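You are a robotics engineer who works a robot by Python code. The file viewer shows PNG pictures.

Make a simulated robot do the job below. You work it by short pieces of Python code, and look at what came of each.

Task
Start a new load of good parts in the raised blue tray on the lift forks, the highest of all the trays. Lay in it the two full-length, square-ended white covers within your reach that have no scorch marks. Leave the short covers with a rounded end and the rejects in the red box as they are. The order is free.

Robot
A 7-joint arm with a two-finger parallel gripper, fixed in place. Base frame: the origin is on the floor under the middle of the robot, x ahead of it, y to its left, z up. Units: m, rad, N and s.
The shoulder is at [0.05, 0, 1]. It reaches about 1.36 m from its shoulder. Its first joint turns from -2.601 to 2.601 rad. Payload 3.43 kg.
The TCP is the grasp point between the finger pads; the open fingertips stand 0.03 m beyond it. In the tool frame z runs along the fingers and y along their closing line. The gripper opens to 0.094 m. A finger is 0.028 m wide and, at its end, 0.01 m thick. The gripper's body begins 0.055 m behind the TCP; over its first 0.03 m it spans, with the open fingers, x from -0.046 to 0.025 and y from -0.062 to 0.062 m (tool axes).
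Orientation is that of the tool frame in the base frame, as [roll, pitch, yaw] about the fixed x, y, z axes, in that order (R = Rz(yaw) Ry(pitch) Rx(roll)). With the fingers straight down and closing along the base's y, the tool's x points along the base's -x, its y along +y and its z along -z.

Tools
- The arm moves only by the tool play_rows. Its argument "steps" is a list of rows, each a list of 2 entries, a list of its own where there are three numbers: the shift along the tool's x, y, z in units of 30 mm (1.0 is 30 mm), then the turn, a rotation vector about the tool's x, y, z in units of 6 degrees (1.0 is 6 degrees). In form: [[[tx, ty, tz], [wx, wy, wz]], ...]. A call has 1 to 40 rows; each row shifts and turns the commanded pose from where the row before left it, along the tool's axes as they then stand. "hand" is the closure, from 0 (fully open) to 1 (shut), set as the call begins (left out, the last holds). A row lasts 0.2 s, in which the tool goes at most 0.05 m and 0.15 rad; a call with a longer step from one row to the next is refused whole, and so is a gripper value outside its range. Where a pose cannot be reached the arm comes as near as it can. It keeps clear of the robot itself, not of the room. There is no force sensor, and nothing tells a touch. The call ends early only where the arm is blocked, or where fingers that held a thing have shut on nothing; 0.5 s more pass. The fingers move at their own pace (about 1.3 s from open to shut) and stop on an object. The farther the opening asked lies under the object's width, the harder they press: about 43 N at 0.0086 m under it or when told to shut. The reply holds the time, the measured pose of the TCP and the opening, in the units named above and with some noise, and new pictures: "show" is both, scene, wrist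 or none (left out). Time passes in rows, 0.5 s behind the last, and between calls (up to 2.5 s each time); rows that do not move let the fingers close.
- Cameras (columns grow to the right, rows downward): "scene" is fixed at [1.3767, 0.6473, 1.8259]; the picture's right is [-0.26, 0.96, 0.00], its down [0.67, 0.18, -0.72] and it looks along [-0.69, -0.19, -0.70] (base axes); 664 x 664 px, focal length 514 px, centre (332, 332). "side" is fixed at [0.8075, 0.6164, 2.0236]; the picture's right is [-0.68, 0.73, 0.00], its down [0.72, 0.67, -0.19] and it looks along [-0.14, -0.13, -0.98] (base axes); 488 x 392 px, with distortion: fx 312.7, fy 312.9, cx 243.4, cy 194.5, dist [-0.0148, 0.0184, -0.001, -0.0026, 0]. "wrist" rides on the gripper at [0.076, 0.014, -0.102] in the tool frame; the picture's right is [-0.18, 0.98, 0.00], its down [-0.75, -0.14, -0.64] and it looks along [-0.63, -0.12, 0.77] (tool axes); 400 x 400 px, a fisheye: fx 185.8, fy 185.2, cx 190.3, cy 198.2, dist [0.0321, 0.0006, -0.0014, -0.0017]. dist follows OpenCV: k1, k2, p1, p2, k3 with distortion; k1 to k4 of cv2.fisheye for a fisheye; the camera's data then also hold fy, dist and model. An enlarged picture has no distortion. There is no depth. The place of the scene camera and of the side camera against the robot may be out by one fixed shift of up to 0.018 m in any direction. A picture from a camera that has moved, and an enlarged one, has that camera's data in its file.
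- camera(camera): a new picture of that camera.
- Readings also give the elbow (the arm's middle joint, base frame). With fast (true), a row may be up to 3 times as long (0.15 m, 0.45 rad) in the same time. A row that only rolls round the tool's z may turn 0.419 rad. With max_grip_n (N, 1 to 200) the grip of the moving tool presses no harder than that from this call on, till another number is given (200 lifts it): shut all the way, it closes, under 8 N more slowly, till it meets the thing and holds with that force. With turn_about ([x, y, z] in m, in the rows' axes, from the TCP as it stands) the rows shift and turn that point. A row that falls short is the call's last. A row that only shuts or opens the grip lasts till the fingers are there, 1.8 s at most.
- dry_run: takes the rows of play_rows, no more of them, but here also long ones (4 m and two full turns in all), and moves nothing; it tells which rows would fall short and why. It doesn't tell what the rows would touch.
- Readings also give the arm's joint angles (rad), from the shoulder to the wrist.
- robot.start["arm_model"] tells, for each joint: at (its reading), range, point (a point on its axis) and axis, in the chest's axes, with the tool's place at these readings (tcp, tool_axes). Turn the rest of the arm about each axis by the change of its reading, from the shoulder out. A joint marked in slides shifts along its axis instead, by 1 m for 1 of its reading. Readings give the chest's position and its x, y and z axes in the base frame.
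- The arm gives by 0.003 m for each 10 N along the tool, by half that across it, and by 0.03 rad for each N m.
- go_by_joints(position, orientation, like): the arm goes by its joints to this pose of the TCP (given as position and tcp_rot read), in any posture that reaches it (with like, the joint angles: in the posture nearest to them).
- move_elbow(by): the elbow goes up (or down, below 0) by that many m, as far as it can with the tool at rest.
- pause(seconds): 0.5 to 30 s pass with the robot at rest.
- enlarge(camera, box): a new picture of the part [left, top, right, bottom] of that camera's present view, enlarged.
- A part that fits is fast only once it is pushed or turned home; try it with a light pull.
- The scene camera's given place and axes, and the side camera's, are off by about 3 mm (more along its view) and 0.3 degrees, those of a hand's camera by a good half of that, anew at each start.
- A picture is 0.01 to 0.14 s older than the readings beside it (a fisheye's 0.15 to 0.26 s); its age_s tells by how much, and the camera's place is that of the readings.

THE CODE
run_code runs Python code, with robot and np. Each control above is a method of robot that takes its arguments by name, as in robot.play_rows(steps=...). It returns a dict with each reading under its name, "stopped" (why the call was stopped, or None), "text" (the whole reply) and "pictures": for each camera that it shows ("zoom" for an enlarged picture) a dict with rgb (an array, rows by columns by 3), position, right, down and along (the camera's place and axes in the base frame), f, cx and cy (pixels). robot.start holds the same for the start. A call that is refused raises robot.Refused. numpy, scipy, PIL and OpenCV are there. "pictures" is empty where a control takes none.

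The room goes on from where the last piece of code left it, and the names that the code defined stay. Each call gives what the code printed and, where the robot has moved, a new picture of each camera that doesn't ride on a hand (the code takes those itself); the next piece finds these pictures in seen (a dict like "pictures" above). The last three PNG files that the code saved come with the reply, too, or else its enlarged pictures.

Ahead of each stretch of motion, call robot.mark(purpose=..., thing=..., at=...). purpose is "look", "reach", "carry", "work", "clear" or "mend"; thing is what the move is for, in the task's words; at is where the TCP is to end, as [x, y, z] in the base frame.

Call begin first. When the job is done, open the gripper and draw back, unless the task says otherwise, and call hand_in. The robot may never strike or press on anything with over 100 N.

Request:
begin()

```text
The code runs in /workdir/runs/start0.
time_s: 0.0
position: [0.9809, 0.0663, 1.1373]
tcp_rot: [-3.142, 0.0, 3.141]
grip_width: 0.0941
joint angles: [-0.072, 1.918, 0.246, 0.246, 0.0, -1.918, 0.072]
elbow: [0.8881, 0.0615, 1.3021]
chest position: [-0.0003, -0.0005, 0.9998]
chest axes: [[1.0, 0.0, 0.0], [0.0, 1.0, 0.0], [0.0, 0.0, 1.0]]
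at 0 s; pictures: scene, side
```

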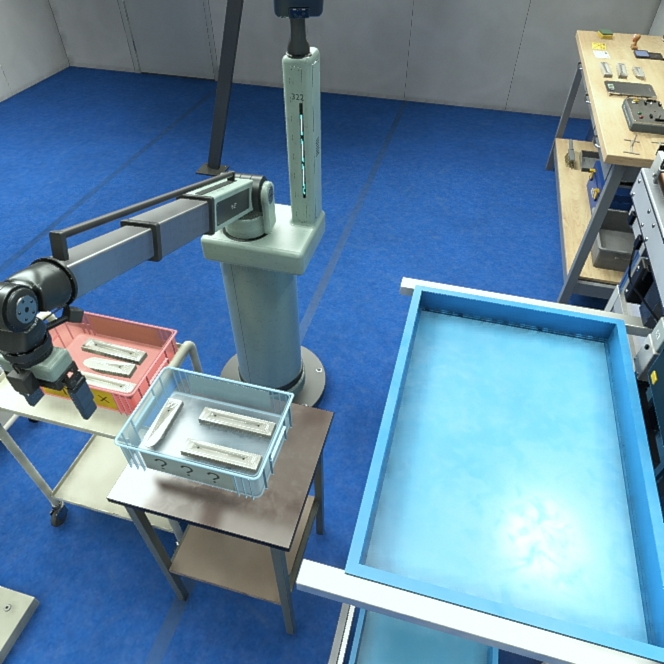

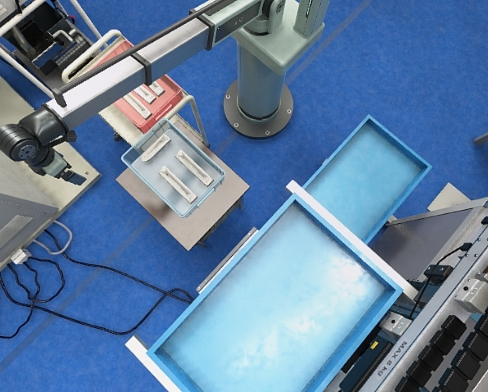

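```python
from PIL import Image
import json
s=robot.start
for k,v in s.items():
    if k!='pictures': print(k, v)
for k,p in s['pictures'].items():
    print(k,{a:b for a,b in p.items() if a!='rgb'})
z1=robot.enlarge(camera='scene',box=[110,350,300,510])
print(z1['text'])
Image.fromarray(z1['pictures']['zoom']['rgb']).save('z1.png')
z2=robot.enlarge(camera='side',box=[115,115,235,225])
Image.fromarray(z2['pictures']['zoom']['rgb']).save('z2.png')
z3=robot.enlarge(camera='scene',box=[40,290,200,430])
Image.fromarray(z3['pictures']['zoom']['rgb']).save('z3.png')
```

```text
stopped None
text time_s: 0.0
position: [0.9809, 0.0663, 1.1373]
tcp_rot: [-3.142, 0.0, 3.141]
grip_width: 0.0941
joint angles: [-0.072, 1.918, 0.246, 0.246, 0.0, -1.918, 0.072]
elbow: [0.8881, 0.0615, 1.3021]
chest position: [-0.0003, -0.0005, 0.9998]
chest axes: [[1.0, 0.0, 0.0], [0.0, 1.0, 0.0], [0.0, 0.0, 1.0]]
time_s 0.0
position [0.9809, 0.0663, 1.1373]
tcp_rot [-3.142, 0.0, 3.141]
grip_width 0.0941
joint angles [-0.072, 1.918, 0.246, 0.246, 0.0, -1.918, 0.072]
elbow [0.8881, 0.0615, 1.3021]
chest position [-0.0003, -0.0005, 0.9998]
chest axes [[1.0, 0.0, 0.0], [0.0, 1.0, 0.0], [0.0, 0.0, 1.0]]
arm_model {'at': [-0.07121, 1.91742, 0.24592, 0.24592, 0.0, -1.91742, 0.07121], 'range': [[-2.56563, 2.56563], [0.66323, 2.40855], [0.0, 0.33161], [0.0, 0.33161], [-2.86234, 2.86234], [-2.00713, 2.00713], [-3.00197, 3.00197]], 'point': [[0.05, 0.0, -0.13], [0.05, 0.0, 0.0], [0.6373, 0.0419, 0.2127], [0.8868, 0.0597, 0.303], [0.8868, 0.0597, 0.303], [0.9806, 0.0664, 0.337], [0.9806, 0.0664, 0.272]], 'axis': [[0.0, 0.0, -1.0], [0.0712, -0.9975, 0.0], [0.9381, 0.067, 0.3397], [0.9381, 0.067, 0.3397], [0.9381, 0.067, 0.3397], [0.0712, -0.9975, 0.0], [0.0001, 0.0, -1.0]], 'slides': [False, False, True, True, False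, False, False], 'tcp': [0.9807, 0.0664, 0.137], 'tool_axes': [[-1.0, 0.0001, -0.0001], [0.0001, 1.0, 0.0], [0.0001, 0.0, -1.0]]}
scene {'position': array([1.3767, 0.6473, 1.8259]), 'right': array([-0.2633,  0.9647,  0.    ]), 'down': array([ 0.673 ,  0.1837, -0.7165]), 'along': array([-0.6912, -0.1886, -0.6976]), 'f': 513.6, 'cx': 332.0, 'cy': 332.0, 'age_s': 0.113}
wrist {'position': array([0.905 , 0.0804, 1.2387]), 'right': array([1.842e-01, 9.829e-01, 7.000e-04]), 'down': array([ 0.7539, -0.1418,  0.6416]), 'along': array([ 0.6307, -0.1177, -0.7671]), 'f': 185.8, 'cx': 190.3, 'cy': 198.2, 'fy': 185.2, 'dist': array([ 0.0321,  0.0006, -0.0014, -0.0017]), 'model': 'fisheye', 'age_s': 0.198}
side {'position': array([0.8075, 0.6164, 2.0236]), 'right': array([-0.6832,  0.7302,  0.    ]), 'down': array([ 0.7164,  0.6703, -0.1934]), 'along': array([-0.1412, -0.1321, -0.9811]), 'f': 312.7, 'cx': 243.4, 'cy': 194.5, 'fy': 312.9, 'dist': array([-0.0148,  0.0184, -0.001 , -0.0026,  0.    ]), 'model': 'radial', 'age_s': 0.103}
3.49 times; it has an f, cx and cy of its own
at 0 s; pictures: z1.png, z2.png, z3.png
```

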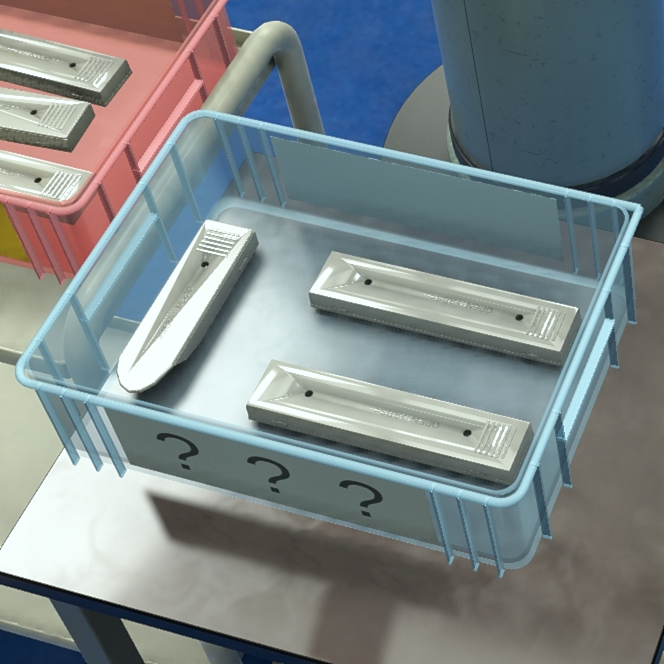

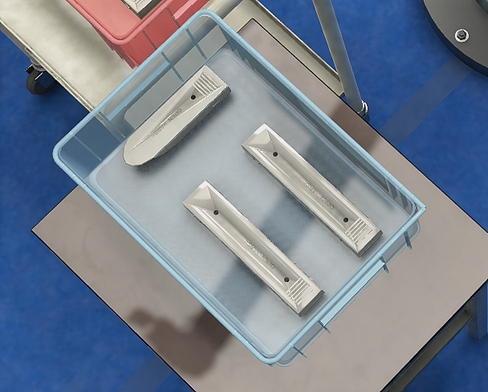

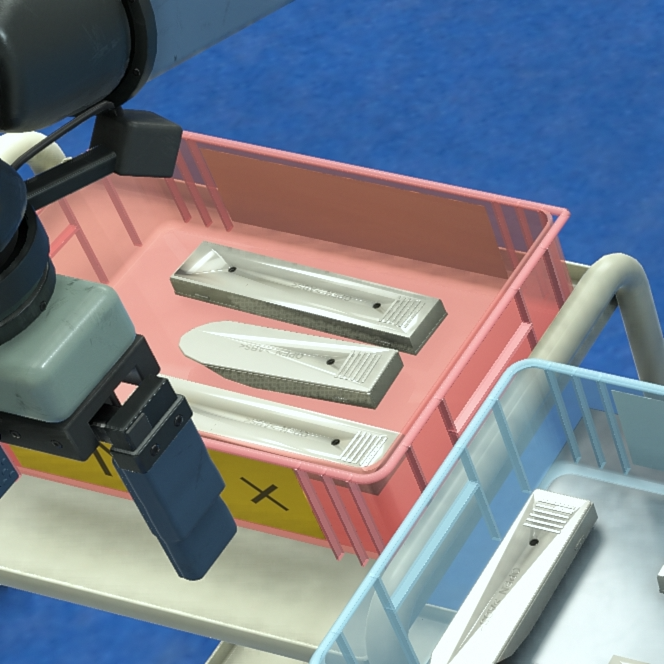

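```python
def zoom(cam,box,name):
    z=robot.enlarge(camera=cam,box=box)['pictures']['zoom']
    Image.fromarray(z['rgb']).save(name+'.png')
    print(name,z['rgb'].shape,{a:b for a,b in z.items() if a!='rgb'})
    return z
A=zoom('scene',[172,385,283,496],'A')
B=zoom('side',[148,143,230,209],'B')
Image.fromarray(B['rgb']).resize((B['rgb'].shape[1]*2,B['rgb'].shape[0]*2),Image.LANCZOS).save('B.png')
w=robot.camera(camera='wrist')['pictures']['wrist']
Image.fromarray(w['rgb']).resize((800,800),Image.LANCZOS).save('w.png')
```

```text
A (664, 664, 3) {'position': array([1.3767, 0.6473, 1.8259]), 'right': array([-0.2633,  0.9647,  0.    ]), 'down': array([ 0.673 ,  0.1837, -0.7165]), 'along': array([-0.6912, -0.1886, -0.6976]), 'f': 3072.1, 'cx': 957.1, 'cy': -317.0, 'age_s': 0.113}
B (392, 488, 3) {'position': array([0.8075, 0.6164, 2.0236]), 'right': array([-0.6832,  0.7302,  0.    ]), 'down': array([ 0.7164,  0.6703, -0.1934]), 'along': array([-0.1412, -0.1321, -0.9811]), 'f': 1857.6, 'cx': 566.6, 'cy': 305.4, 'age_s': 0.103}
at 0 s; pictures: A.png, B.png, w.png
```

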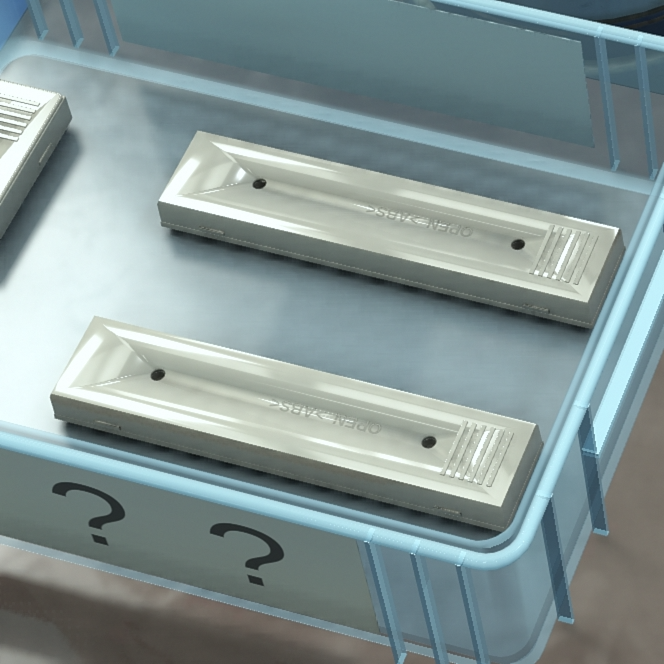

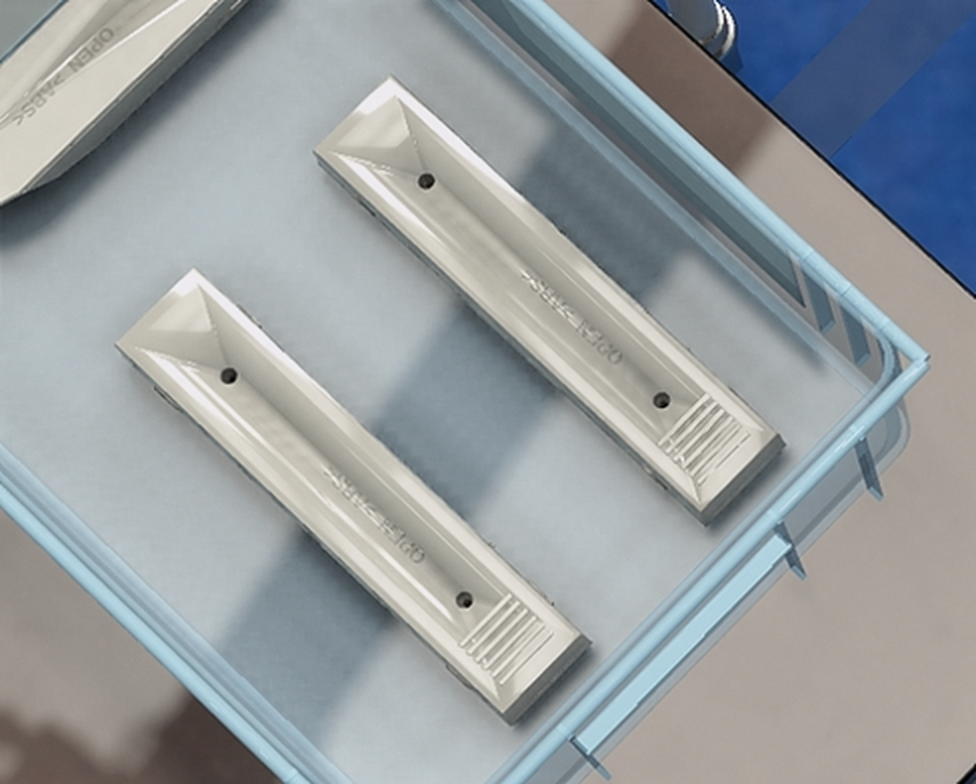

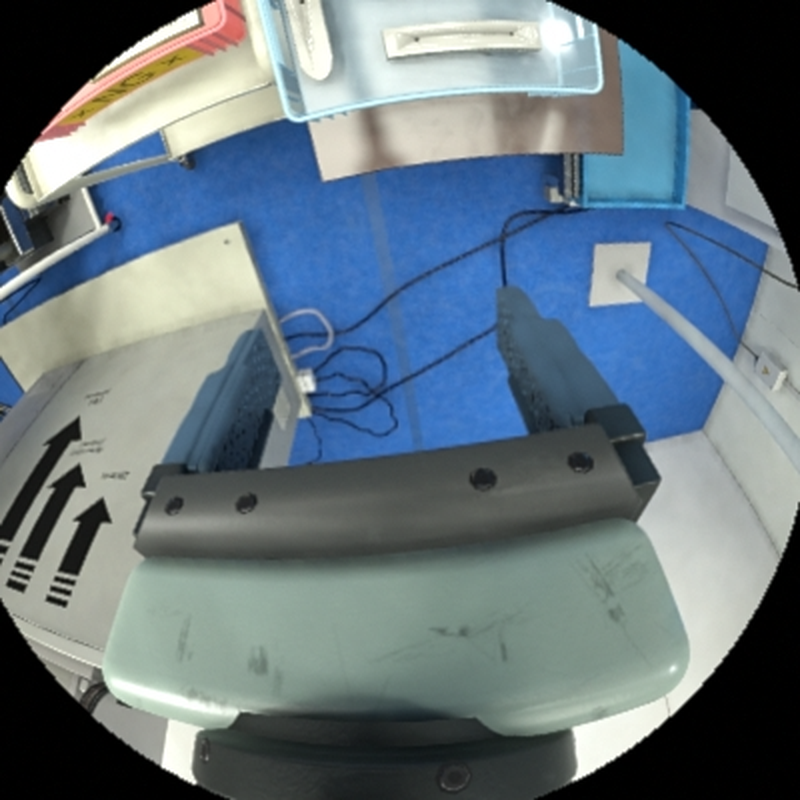

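```python
import cv2
def ray(c,u,v):
    fx=c['f']; fy=c.get('fy',fx)
    K=np.array([[fx,0,c['cx']],[0,fy,c['cy']],[0,0,1.]])
    p=np.array([[[u,v]]],float)
    if c.get('model')=='fisheye': x,y=cv2.fisheye.undistortPoints(p,K,np.array(c['dist']))[0,0]
    elif c.get('model')=='radial': x,y=cv2.undistortPoints(p,K,np.array(c['dist']))[0,0]
    else: x,y=(u-c['cx'])/fx,(v-c['cy'])/fy
    d=x*np.array(c['right'])+y*np.array(c['down'])+np.array(c['along'])
    return np.array(c['position']),d/np.linalg.norm(d)
def tri(*rs):
    M=np.zeros((3,3));b=np.zeros(3)
    for o,d in rs:
        P=np.eye(3)-np.outer(d,d);M+=P;b+=P@o
    x=np.linalg.solve(M,b)
    return x,[round(float(np.linalg.norm(np.cross(x-o,d))),4) for o,d in rs]
def onz(r,z):
    o,d=r; return o+d*(z-o[2])/d[2]
def proj(c,X):
    X=np.atleast_2d(X)-np.array(c['position'])
    q=np.stack([X@np.array(c[k]) for k in('right','down','along')],1)
    fx=c['f']; fy=c.get('fy',fx)
    K=np.array([[fx,0,c['cx']],[0,fy,c['cy']],[0,0,1.]])
    if c.get('model')=='fisheye': return cv2.fisheye.projectPoints(q[None],np.zeros(3),np.zeros(3),K,np.array(c['dist']))[0][0]
    return cv2.projectPoints(q,np.zeros(3),np.zeros(3),K,np.array(c['dist']) if c.get('model')=='radial' else None)[0][:,0]
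np.set_printoptions(precision=4,suppress=True)
pairs={'far h1':((259,183.5),(427,181)),'far h2':((517.5,244),(661.5,400)),
'near h1':((158,374.5),(229,375.5)),'near h2':((429,442),(464,600)),
'far c1':((198,131),(390,75)),'far c2':((159,203),(314,152)),'far c3':((591,303),(704,516)),'far c4':((622,229),(781,436)),
'far c3 bottom':((589,327),(706,526)),
'near c1':((96,317),(194,268)),'near c2':((51,395),(115,345)),'near c3':((505,509),(507,716)),'near c4':((540,425),(587,638)),
'near c3 bottom':((503,531),(510,725)),
}
for k,(a,b) in pairs.items():
    print(k,*tri(ray(A,*a),ray(B,b[0]/2,b[1]/2)))
Z1=z1['pictures']['zoom'];Z2=z2['pictures']['zoom']
for k,(a,b) in {'box rim 1':((200,113),(207,11)),'rim2':((18,378),(54,152)),'rim3':((514,506),(271,363)),'rim4':((641,207),(426,208)),'table corner':((-2,566),(32,231))}.items():
    print(k,*tri(ray(Z1,*a),ray(Z2,*b)))
SC=s['pictures']['scene'];SD=s['pictures']['side']
for k,(a,b) in {'tray1':((415,286),(295,193)),'tray2':((345,570),(147,353)),'tray3':((624,319),(403,291)),'table':((290,547),(189,250)),'table2':((333,412),(249,186))}.items():
    print(k,*tri(ray(SC,*a),ray(SD,*b)))
T1=zoom('scene',[280,260,664,644],'T1')
T2=zoom('side',[110,140,424,392],'T2')
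Image.fromarray(T2['rgb']).resize((976,784),Image.LANCZOS).save('T2.png')
T3=zoom('scene',[560,10,664,140],'T3')
```

```text
far h1 [0.6819 0.1472 0.7413] [0.003, 0.003]
far h2 [0.6821 0.2663 0.7414] [0.0026, 0.0026]
near h1 [0.7811 0.1469 0.7403] [0.0027, 0.0027]
near h2 [0.7814 0.2663 0.7405] [0.0025, 0.0025]
far c1 [0.6628 0.1092 0.7412] [0.0028, 0.0028]
far c2 [0.702  0.1093 0.74  ] [0.0029, 0.0029]
far c3 [0.702  0.3069 0.7415] [0.0027, 0.0027]
far c4 [0.6624 0.3063 0.7404] [0.0026, 0.0026]
far c3 bottom [0.7028 0.3053 0.7242] [0.0032, 0.0032]
near c1 [0.7618 0.109  0.7394] [0.0026, 0.0026]
near c2 [0.8011 0.1087 0.7394] [0.0028, 0.0028]
near c3 [0.8003 0.3061 0.7377] [0.0024, 0.0024]
near c4 [0.7615 0.3068 0.7392] [0.0029, 0.0029]
near c3 bottom [0.8019 0.3049 0.7228] [0.0031, 0.0031]
box rim 1 [ 0.6219 -0.0042  0.8196] [0.0022, 0.0022]
rim2 [ 0.8591 -0.0129  0.8097] [0.0022, 0.0022]
rim3 [0.8603 0.3387 0.8094] [0.0023, 0.0023]
rim4 [0.6186 0.3431 0.8177] [0.0026, 0.0026]
table corner [ 0.9477 -0.0024  0.7234] [0.001, 0.001]
tray1 [0.5911 0.6014 1.1993] [0.0027, 0.0027]
tray2 [1.1402 0.6013 1.1954] [0.0024, 0.0024]
tray3 [0.5957 0.9707 1.2074] [0.0, 0.0]
table [0.943  0.4348 0.7107] [0.0005, 0.0005]
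table2 [0.5772 0.4328 0.7236] [0.0008, 0.0008]
T1 (664, 664, 3) {'position': array([1.3767, 0.6473, 1.8259]), 'right': array([-0.2633,  0.9647,  0.    ]), 'down': array([ 0.673 ,  0.1837, -0.7165]), 'along': array([-0.6912, -0.1886, -0.6976]), 'f': 888.0, 'cx': 89.9, 'cy': 124.5, 'age_s': 0.113}
T2 (392, 488, 3) {'position': array([0.8075, 0.6164, 2.0236]), 'right': array([-0.6832,  0.7302,  0.    ]), 'down': array([ 0.7164,  0.6703, -0.1934]), 'along': array([-0.1412, -0.1321, -0.9811]), 'f': 483.7, 'cx': 206.1, 'cy': 84.3, 'age_s': 0.103}
T3 (664, 664, 3) {'position': array([1.3767, 0.6473, 1.8259]), 'right': array([-0.2633,  0.9647,  0.    ]), 'down': array([ 0.673 ,  0.1837, -0.7165]), 'along': array([-0.6912, -0.1886, -0.6976]), 'f': 2623.1, 'cx': -1031.8, 'cy': 1644.7, 'age_s': 0.113}
at 0 s; pictures: T1.png, T2.png, T3.png
```

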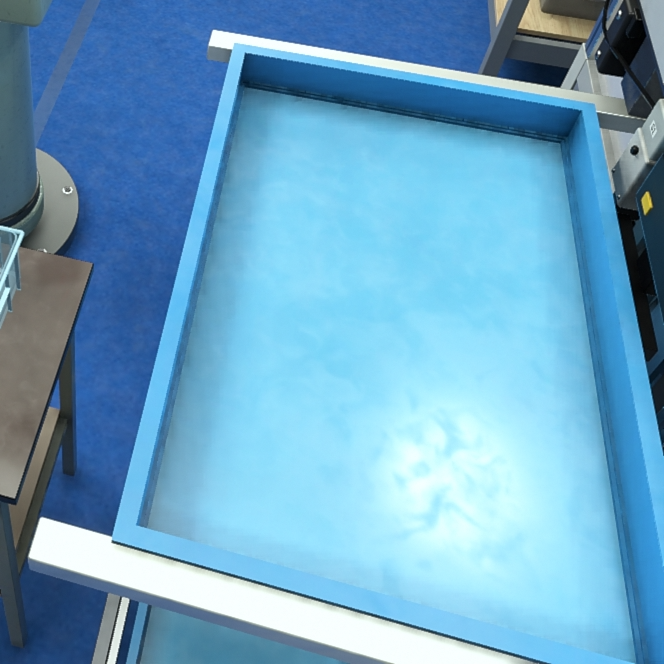

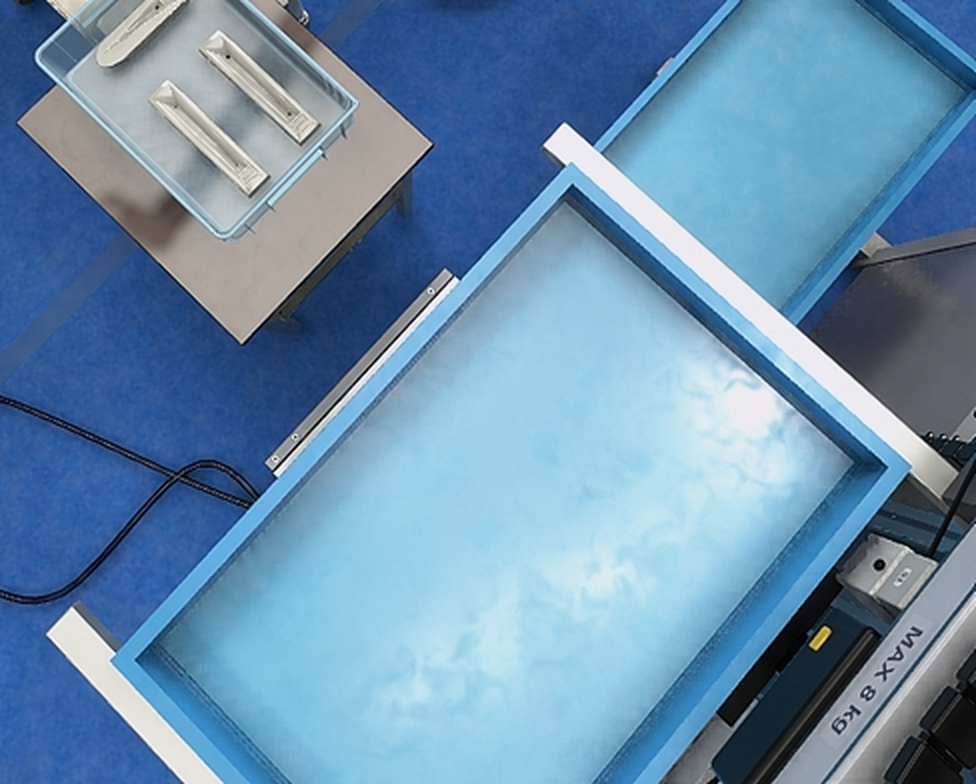

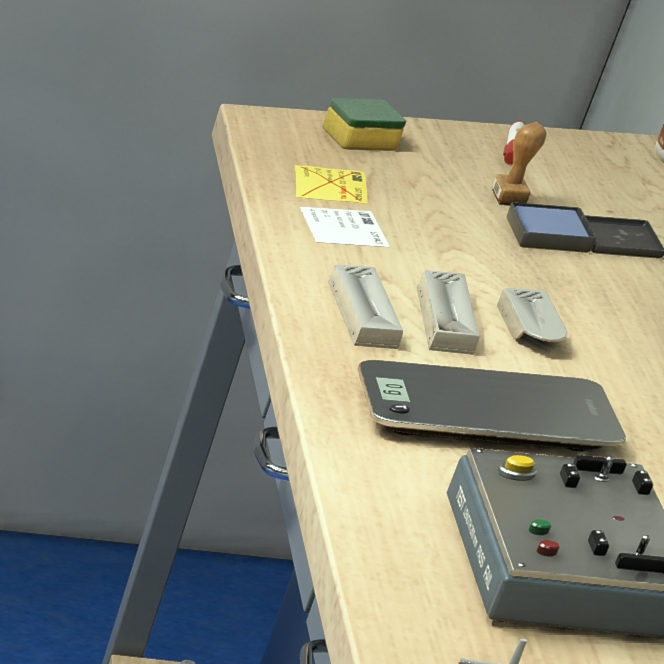

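```python
from scipy.spatial.transform import Rotation as Rot
from PIL import ImageDraw
G1=zoom('scene',[0,320,111,431],'G1')
G2=zoom('side',[20,130,102,196],'G2')
p0=np.array(s['position']);R0=Rot.from_euler('xyz',s['tcp_rot']).as_matrix()
def draw(c,segs,name,sc=1):
    im=Image.fromarray(c['rgb']);im=im.resize((im.width*sc,im.height*sc),Image.LANCZOS);d=ImageDraw.Draw(im)
    for sg in segs:
        q=proj(c,np.array(sg,float))*sc
        d.line([tuple(x) for x in q],fill=(255,0,0),width=1)
    im.save(name+'.png')
segs=[]
for sg in(1,-1):
    segs.append([p0+R0@np.array([x,sg*y,0.03]) for x,y in[(-.014,.047),(.014,.047),(.014,.057),(-.014,.057),(-.014,.047)]])
draw(G1,segs,'G1',1);draw(G2,segs,'G2',2)
W0=zoom('wrist',[175,0,295,90],'W0')
Image.fromarray(W0['rgb']).resize((800,800),Image.LANCZOS).save('W0.png')
```

```text
G1 (664, 664, 3) {'position': array([1.3767, 0.6473, 1.8259]), 'right': array([-0.2633,  0.9647,  0.    ]), 'down': array([ 0.673 ,  0.1837, -0.7165]), 'along': array([-0.6912, -0.1886, -0.6976]), 'f': 3072.1, 'cx': 1986.0, 'cy': 71.8, 'age_s': 0.113}
G2 (392, 488, 3) {'position': array([0.8075, 0.6164, 2.0236]), 'right': array([-0.6832,  0.7302,  0.    ]), 'down': array([ 0.7164,  0.6703, -0.1934]), 'along': array([-0.1412, -0.1321, -0.9811]), 'f': 1855.4, 'cx': 1323.6, 'cy': 381.9, 'age_s': 0.103}
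W0 (400, 400, 3) {'position': array([0.905 , 0.0804, 1.2387]), 'right': array([0.1842, 0.9829, 0.0007]), 'down': array([ 0.7539, -0.1418,  0.6416]), 'along': array([ 0.6307, -0.1177, -0.7671]), 'f': 175.8, 'cx': 22.8, 'cy': 376.8, 'age_s': 0.198}
at 0 s; pictures: G1.png, G2.png, W0.png
```

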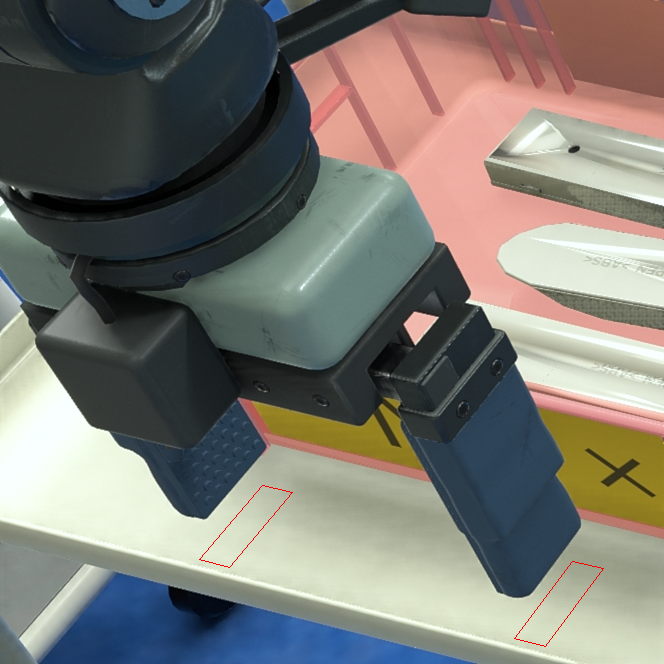

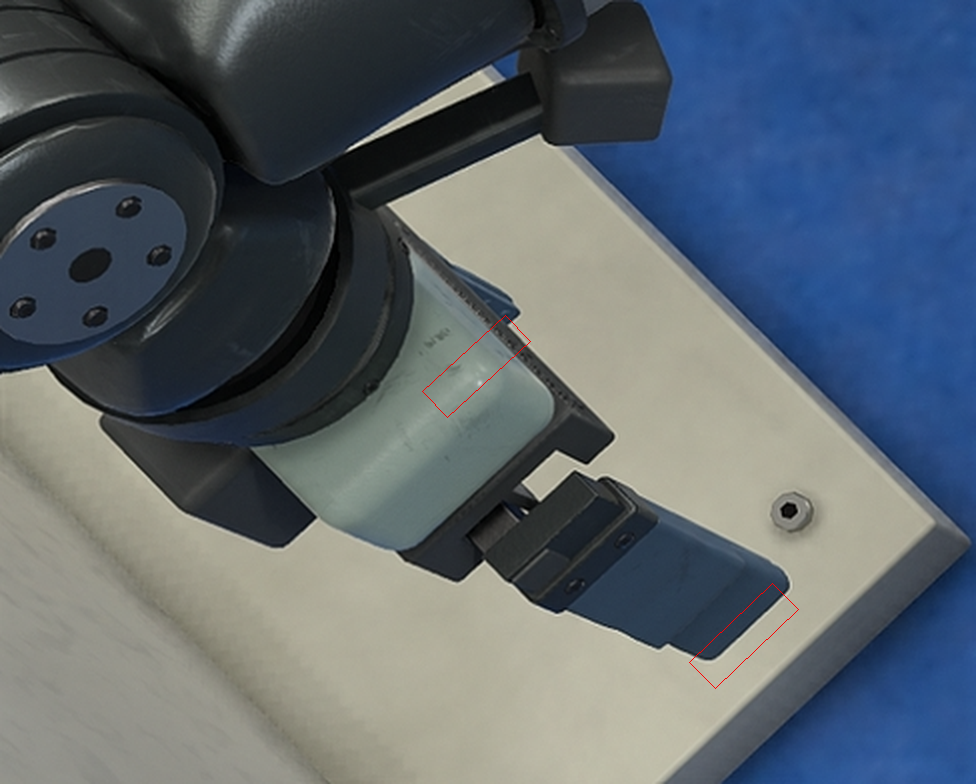

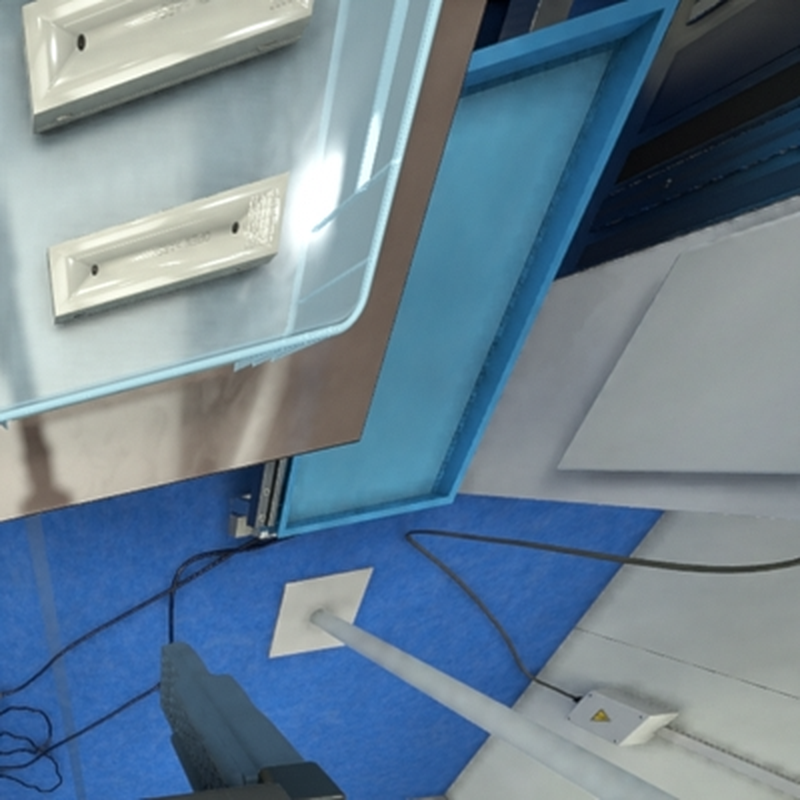

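```python
x,e=tri(ray(G1,554,560),ray(G2,752/2,623/2)); true=p0+R0@np.array([0,.057,.03]); print(x,e,true,true-x)
for k,uv in {'near h1':(95,269.5),'near h2':(235,227.5),'far h1':(81,42)}.items():
    r=ray(W0,uv[0]/2,uv[1]/2)
    print(k,[onz(r,z) for z in(.72,.73,.74,.75)])
T4=zoom('scene',[390,265,501,376],'T4')
T5=zoom('side',[260,175,342,241],'T5');Image.fromarray(T5['rgb']).resize((976,784),Image.LANCZOS).save('T5.png')
for k,(a,b) in {'floor1':((243,88),(568,200)),'floor2':((562,143),(853,460)),'rim1':((234,43),(572,163)),'rim2':((595,103),(910,467)),'rim3':((112,541),(111,659)),'rim1in':((246,53),(572,183)),'rim2in':((583,108),(888,467)),'fork':((213,30),(565,123)),'fork2':((28,558),(47,634))}.items():
    print(k,*tri(ray(T1,*a),ray(T2,b[0]/2,b[1]/2)))
T6=zoom('scene',[553,285,664,396],'T6')
```

```text
[0.9758 0.1214 1.1208] [0.0028, 0.0028] [0.9809 0.1233 1.1073] [ 0.0051  0.0019 -0.0134]
near h1 [array([0.7851, 0.1482, 0.72  ]), array([0.7874, 0.1469, 0.73  ]), array([0.7897, 0.1456, 0.74  ]), array([0.7921, 0.1443, 0.75  ])]
near h2 [array([0.7854, 0.2678, 0.72  ]), array([0.7877, 0.2642, 0.73  ]), array([0.79  , 0.2606, 0.74  ]), array([0.7923, 0.257 , 0.75  ])]
far h1 [array([0.6849, 0.1478, 0.72  ]), array([0.6891, 0.1465, 0.73  ]), array([0.6934, 0.1452, 0.74  ]), array([0.6976, 0.1439, 0.75  ])]
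T4 (664, 664, 3) {'position': array([1.3767, 0.6473, 1.8259]), 'right': array([-0.2633,  0.9647,  0.    ]), 'down': array([ 0.673 ,  0.1837, -0.7165]), 'along': array([-0.6912, -0.1886, -0.6976]), 'f': 3072.1, 'cx': -347.0, 'cy': 400.8, 'age_s': 0.113}
T5 (392, 488, 3) {'position': array([0.8075, 0.6164, 2.0236]), 'right': array([-0.6832,  0.7302,  0.    ]), 'down': array([ 0.7164,  0.6703, -0.1934]), 'along': array([-0.1412, -0.1321, -0.9811]), 'f': 1850.7, 'cx': -98.5, 'cy': 115.4, 'age_s': 0.103}
floor1 [0.6066 0.62   1.1529] [0.0028, 0.0028]
floor2 [0.6101 0.9536 1.1571] [0.0015, 0.0015]
rim1 [0.5912 0.6013 1.2023] [0.0023, 0.0023]
rim2 [0.5935 0.9717 1.2042] [0.0006, 0.0006]
rim3 [1.1424 0.6002 1.1923] [0.001, 0.001]
rim1in [0.6042 0.6147 1.2015] [0.0004, 0.0004]
rim2in [0.606  0.9583 1.2052] [0.0007, 0.0007]
fork [0.5669 0.5736 1.1964] [0.0017, 0.0017]
fork2 [1.1668 0.5481 1.1878] [0.002, 0.002]
T6 (664, 664, 3) {'position': array([1.3767, 0.6473, 1.8259]), 'right': array([-0.2633,  0.9647,  0.    ]), 'down': array([ 0.673 ,  0.1837, -0.7165]), 'along': array([-0.6912, -0.1886, -0.6976]), 'f': 3072.1, 'cx': -1322.0, 'cy': 281.2, 'age_s': 0.113}
at 0 s; pictures: T4.png, T5.png, T6.png
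```

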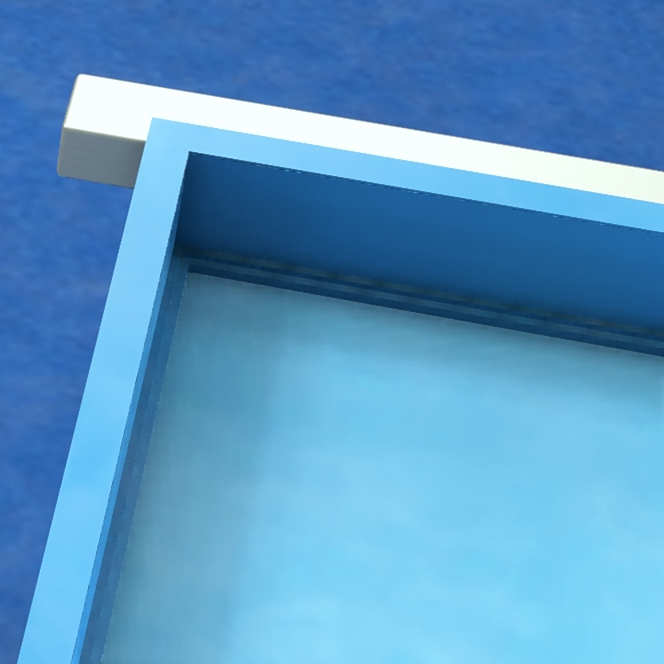

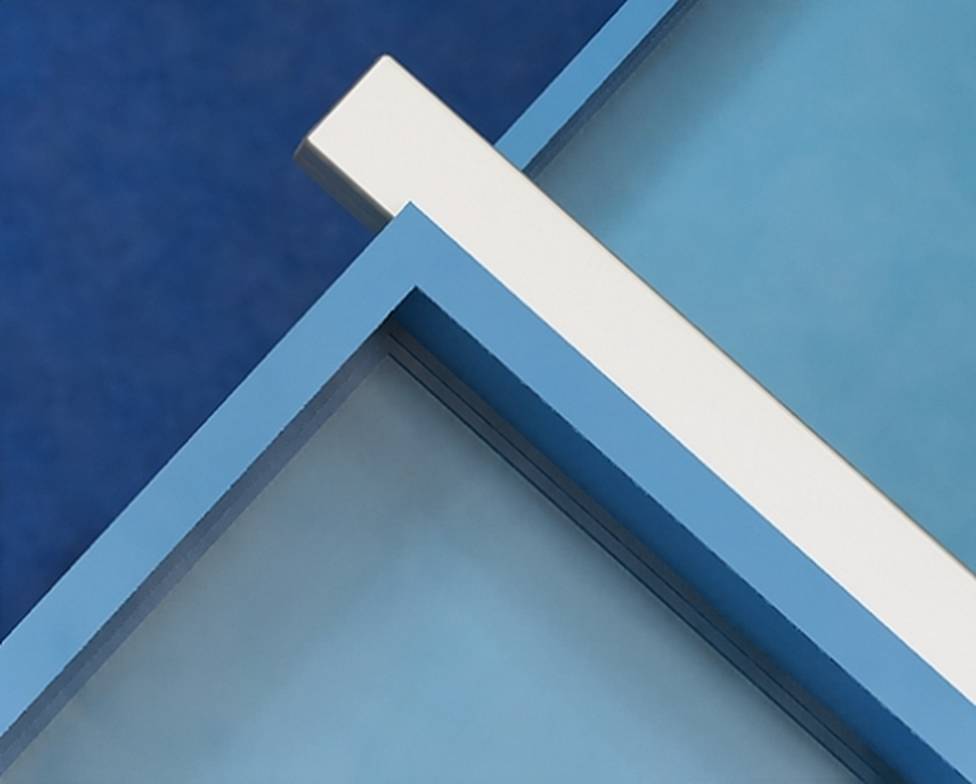

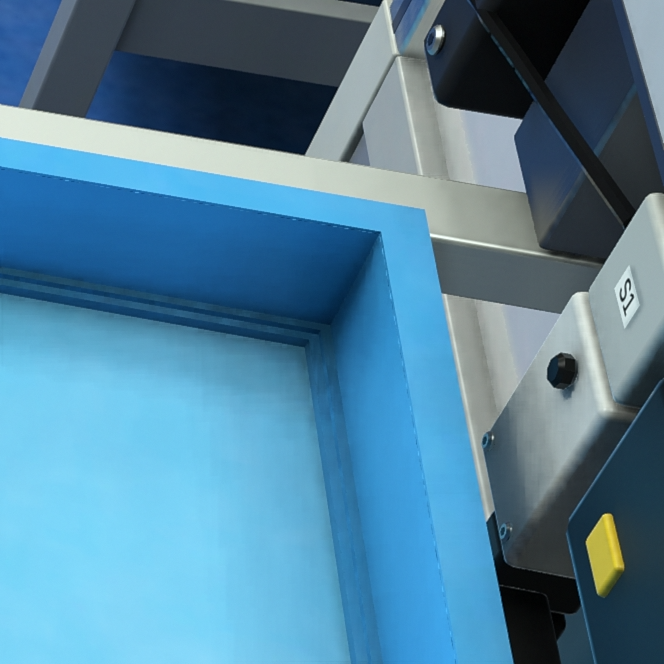

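```python
SH=np.array([.005,.0005,-.0134])
for k,(a,b) in {'floor':((188,272),(389,355)),'rim':((152,118),(411,202)),'rimin':((189,152),(416,286))}.items():
    x,e=tri(ray(T4,*a),ray(T5,b[0]/2,b[1]/2));print(k,x+SH,e)
for k,(a,b) in {'rail corner':((365,424),(459,581)),'rail corner2':((470,291),(614,438))}.items():
    x,e=tri(ray(G1,*a),ray(G2,b[0]/2,b[1]/2));print(k,R0.T@(x+SH-p0),e)
from scipy.spatial.transform import Slerp
RG=np.array([[0,-1,0],[-1,0,0],[0,0,-1.]]).T
def rounded(pts,rad):
    pts=[np.array(p,float) for p in pts]; out=[pts[0]]
    if np.isscalar(rad): rad=[rad]*(len(pts)-2)
    for i in range(1,len(pts)-1):
        a,b,c=pts[i-1:i+2]; la=np.linalg.norm(a-b); lc=np.linalg.norm(c-b)
        ra=min(rad[i-1],la*(1 if i==1 else .5)); rc=min(rad[i-1],lc*(1 if i==len(pts)-2 else .5))
        p=b+(a-b)/la*ra; q=b+(c-b)/lc*rc
        for t in np.linspace(0,1,20): out.append((1-t)**2*p+2*t*(1-t)*b+t*t*q)
    out.append(pts[-1]); return np.array(out)
def plan(pts,Ra,Rb,rad=.06,vmax=.045,ramp=3,wmax=.14):
    P=rounded(pts,rad); S=np.r_[0,np.cumsum(np.linalg.norm(np.diff(P,axis=0),axis=1))]; L=S[-1]
    ang=Rot.from_matrix(Ra.T@Rb).magnitude()
    for n in range(2,200):
        i=np.arange(n)+.5; v=np.sin(np.minimum(1,np.minimum(i,n-i)/ramp)*np.pi/2); v/=v.sum()
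        if v.max()*L<=vmax and v.max()*ang<=wmax: break
    u=np.clip(np.cumsum(v),0,1); sl=Slerp([0,1],Rot.from_matrix([Ra,Rb]))
    return [(np.array([np.interp(t*L,S,P[:,k]) for k in range(3)]),sl(t).as_matrix()) for t in u]
def rows(p,R,poses):
    out=[]
    for q,Q in poses:
        out.append([(R.T@(q-p)/.03).tolist(),(Rot.from_matrix(R.T@Q).as_rotvec()/np.radians(6)).tolist()]);p,R=q,Q
    return out
cmd=[np.array([.9807,.0664,1.137]),np.diag([-1.,1,-1])]
def go(pts,Rb=None,dry=False,rad=.06,vmax=.045,ramp=3,**kw):
    Rb=cmd[1] if Rb is None else Rb
    ps=plan([cmd[0]]+list(pts),cmd[1],Rb,rad,vmax,ramp); st=rows(cmd[0],cmd[1],ps)
    if dry:
        print(len(st),robot.dry_run(steps=st)['text']);return ps
    r=robot.play_rows(steps=st,**kw); cmd[0],cmd[1]=ps[-1]
    print(len(st),'rows; cmd',cmd[0],'stopped',r['stopped']);print(r['text']);return r
ps=go([[.80,.197,.99],[.786,.207,.85]],RG,dry=True,rad=.1)
# coarse dry run of the whole first cycle
wp=[[.786,.207,.85],[.786,.207,.742],[.786,.207,.90],[.95,.36,1.20],[.96,.46,1.26],[.80,.75,1.255],[.80,.75,1.175]]
print(robot.dry_run(steps=rows(cmd[0],cmd[1],[(np.array(p),RG) for p in wp]))['text'])
```

```text
floor [0.6149 0.6208 1.1437] [0.0014, 0.0014]
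rim [0.5953 0.601  1.1885] [0.0014, 0.0014]
rimin [0.6091 0.6147 1.1883] [0.0012, 0.0012]
rail corner [-0.023   0.0464 -0.0549] [0.0024, 0.0024]
rail corner2 [ 0.0232  0.0466 -0.0561] [0.0029, 0.0029]
14 every row is in reach
every row is in reach
at 0 s; pictures: scene, side
```

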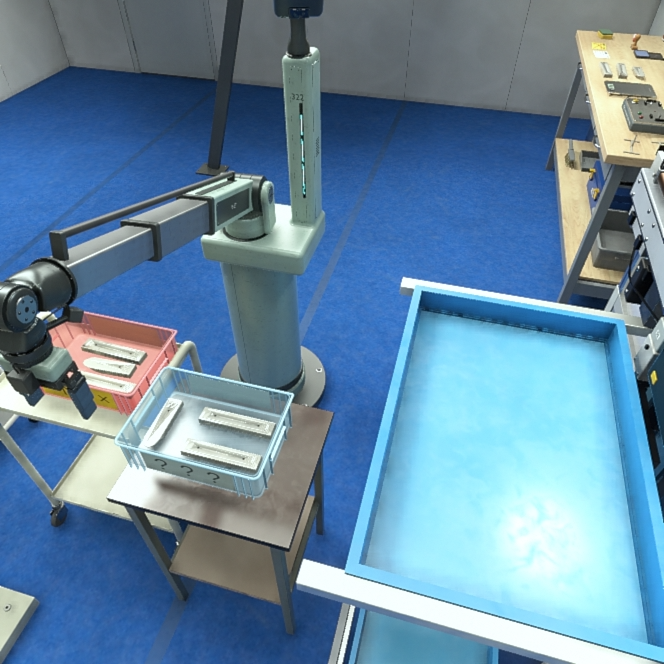

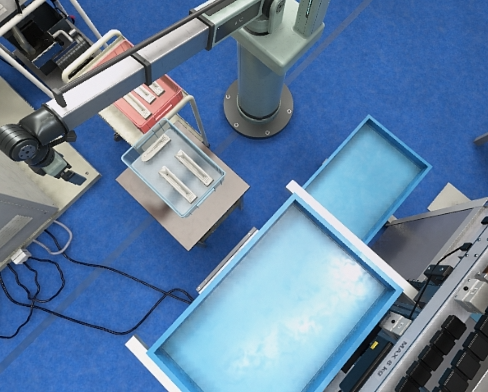

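```python
robot.mark(purpose='reach',thing='first full-length white cover',at=[.786,.207,.742])
r=go([[.786,.207,.93],[.786,.207,.795]],RG,rad=.1,hand=.32,show='wrist')
W1=r['pictures']['wrist'];Image.fromarray(W1['rgb']).resize((1000,1000),Image.LANCZOS).save('W1.png')
W1z=zoom('wrist',[100,20,300,220],'W1z');Image.fromarray(W1z['rgb']).resize((800,800),Image.LANCZOS).save('W1z.png')
A1=zoom('scene',[165,375,276,486],'A1')
```

```text
14 rows; cmd [0.786 0.207 0.795] stopped None
time_s: 3.2
position: [0.7849, 0.2056, 0.7947]
tcp_rot: [3.141, 0.0, -1.573]
grip_width: 0.064
joint angles: [-0.274, 1.564, 0.133, 0.133, 0.0, -1.562, -1.297]
elbow: [0.6889, 0.1801, 0.9962]
joints allow a turn about the tool's z of: [4.189, -1.571]
chest position: [-0.0003, -0.0005, 0.9998]
chest axes: [[1.0, 0.0, 0.0], [0.0, 1.0, 0.0], [0.0, 0.0, 1.0]]
W1z (400, 400, 3) {'position': array([0.7729, 0.1296, 0.8952]), 'right': array([-0.9827,  0.185 , -0.001 ]), 'down': array([0.1413, 0.754 , 0.6416]), 'along': array([ 0.1194,  0.6304, -0.7671]), 'f': 224.1, 'cx': 173.8, 'cy': 369.1, 'age_s': 0.194}
A1 (664, 664, 3) {'position': array([1.3767, 0.6473, 1.8259]), 'right': array([-0.2633,  0.9647,  0.    ]), 'down': array([ 0.673 ,  0.1837, -0.7165]), 'along': array([-0.6912, -0.1886, -0.6976]), 'f': 3072.1, 'cx': 999.0, 'cy': -257.2, 'age_s': 0.11}
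at 3 s; pictures: scene, side, W1.png, W1z.png, A1.png
```

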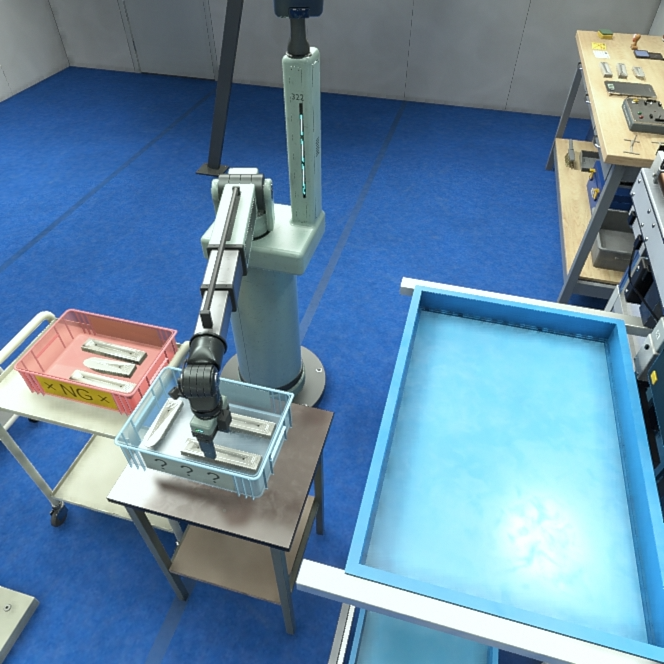

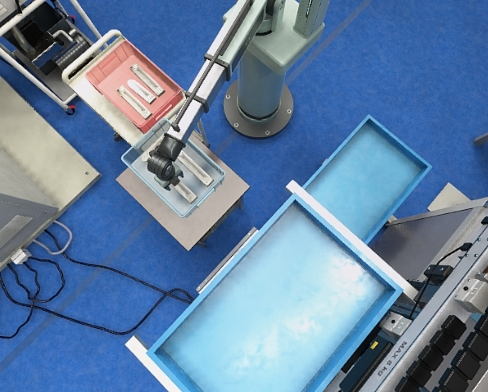

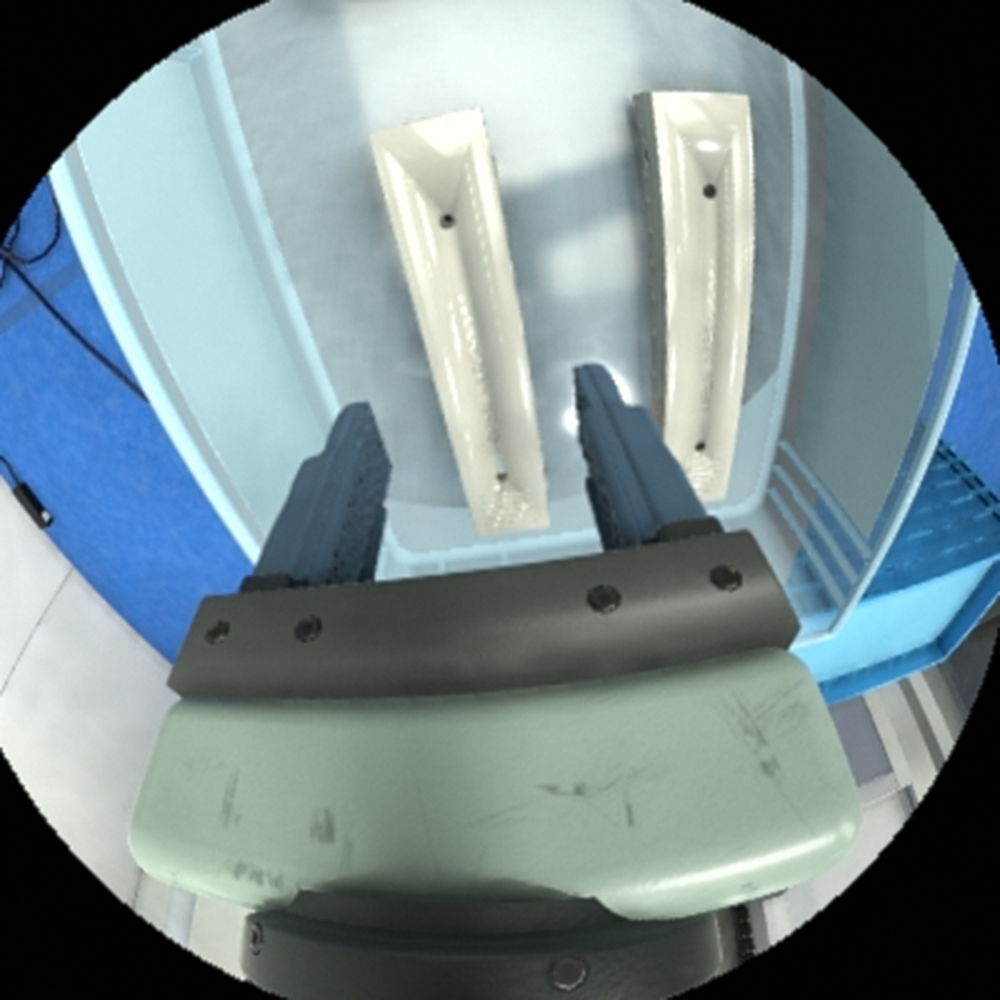

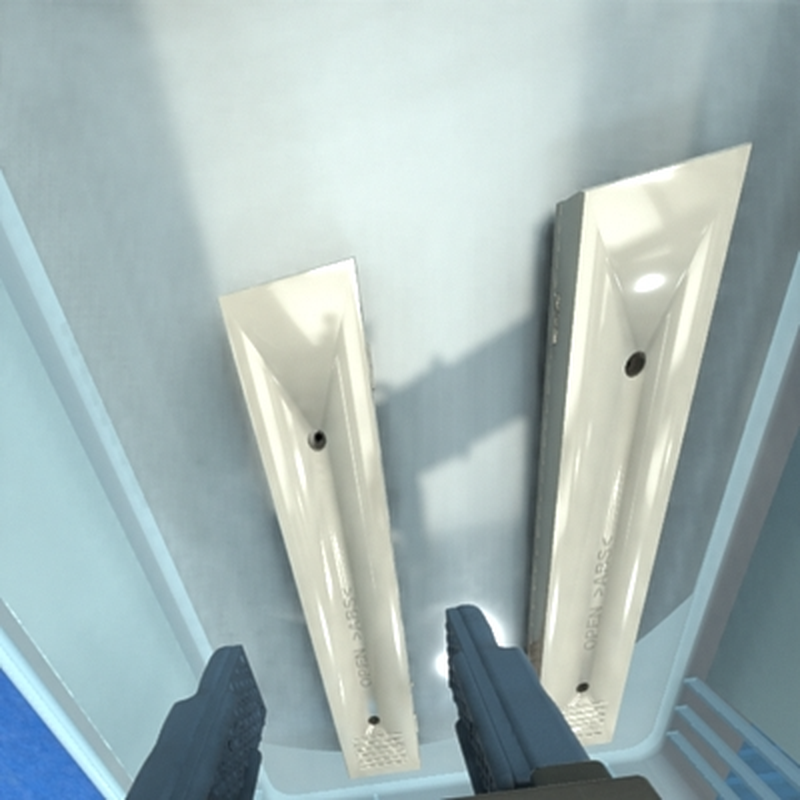

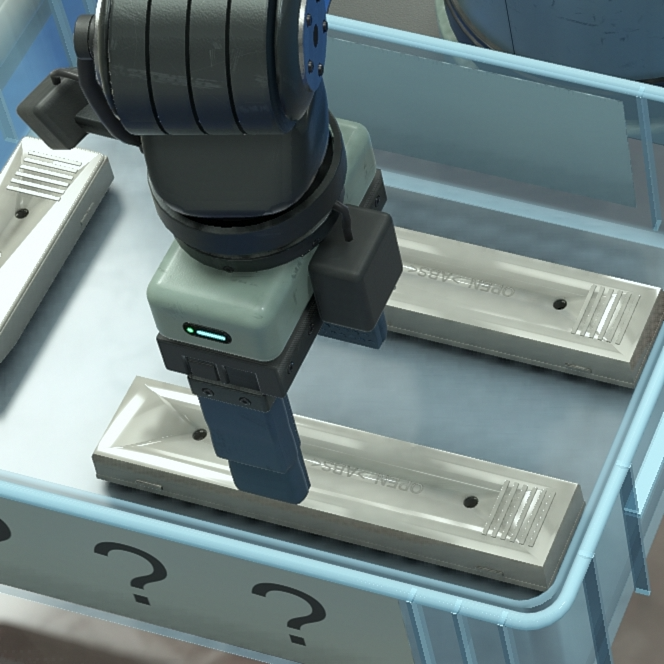

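```python
def sh(r,d=None): return r[0]+(SH if d is None else d),r[1]
wp_={'near h1':(317.5,439),'near h2':(374,720),'far h1':(635,363.5),'far h2':(582,688),'near c1':(354,258),'near c2':(219,298),'near c3':(350,779),'near c4':(421,769),'far c1':(752,142),'far c2':(583,192)}
for k,uv in wp_.items():
    a,b=pairs[k]; rw=ray(W1z,uv[0]/2,uv[1]/2)
    print(k,*tri(rw,sh(ray(A,*a)),sh(ray(B,b[0]/2,b[1]/2))),onz(rw,.727))
print('bottom', *tri(ray(W1z,557/2,204/2),sh(ray(A,161,226))))
for k,uv in {'near h1':(95,269.5),'near h2':(235,227.5),'far h1':(81,42)}.items():
    print(k,*tri(ray(W0,uv[0]/2,uv[1]/2),ray(W1z,wp_[k][0]/2,wp_[k][1]/2)))
p1=np.array(r['position']);R1=Rot.from_euler('xyz',r['tcp_rot']).as_matrix()
segs=[[p1-SH+R1@np.array([x,sg*y,0.03]) for x,y in[(-.014,.032),(.014,.032),(.014,.042),(-.014,.042),(-.014,.032)]] for sg in(1,-1)]
draw(A1,segs,'A1')
W1y=zoom('wrist',[235,135,305,205],'W1y');Image.fromarray(W1y['rgb']).resize((800,800),Image.LANCZOS).save('W1y.png')
Rb=zoom('side',[100,52,182,118],'Rb');Image.fromarray(Rb['rgb']).resize((976,784),Image.LANCZOS).save('Rb.png')
```

```text
near h1 [0.7857 0.1465 0.7251] [0.0006, 0.0025, 0.003] [0.7857 0.1457 0.727 ]
near h2 [0.785  0.2647 0.7212] [0.0009, 0.0027, 0.0031] [0.7847 0.2591 0.727 ]
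far h1 [0.6868 0.1458 0.723 ] [0.0028, 0.0037, 0.0032] [0.6918 0.1449 0.727 ]
far h2 [0.6856 0.2645 0.7209] [0.002, 0.0035, 0.003] [0.6907 0.2584 0.727 ]
near c1 [0.7671 0.1095 0.7263] [0.0005, 0.0025, 0.0027] [0.7676 0.1094 0.727 ]
near c2 [0.8056 0.1091 0.7251] [0.0009, 0.0031, 0.0025] [0.8045 0.1099 0.727 ]
near c3 [0.8042 0.3049 0.719 ] [0.0009, 0.0026, 0.0029] [0.803  0.2957 0.727 ]
near c4 [0.7647 0.3051 0.7186] [0.0011, 0.0033, 0.0036] [0.7655 0.2953 0.727 ]
far c1 [0.6675 0.1075 0.7222] [0.0031, 0.0039, 0.0028] [0.6738 0.1083 0.727 ]
far c2 [0.7076 0.1088 0.7245] [0.0025, 0.0031, 0.0033] [0.7111 0.1088 0.727 ]
bottom [0.7142 0.1092 0.72  ] [0.0007, 0.0007]
near h1 [0.786  0.1468 0.7242] [0.0008, 0.0008]
near h2 [0.785  0.2691 0.715 ] [0.0009, 0.0009]
far h1 [0.678  0.1487 0.7009] [0.0018, 0.0018]
W1y (400, 400, 3) {'position': array([0.7729, 0.1296, 0.8952]), 'right': array([-0.9827,  0.185 , -0.001 ]), 'down': array([0.1413, 0.754 , 0.6416]), 'along': array([ 0.1194,  0.6304, -0.7671]), 'f': 825.6, 'cx': -202.1, 'cy': 348.9, 'age_s': 0.194}
Rb (392, 488, 3) {'position': array([0.8075, 0.6164, 2.0236]), 'right': array([-0.6832,  0.7302,  0.    ]), 'down': array([ 0.7164,  0.6703, -0.1934]), 'along': array([-0.1412, -0.1321, -0.9811]), 'f': 1853.0, 'cx': 849.6, 'cy': 844.0, 'age_s': 0.099}
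at 3 s; pictures: A1.png, W1y.png, Rb.png
```

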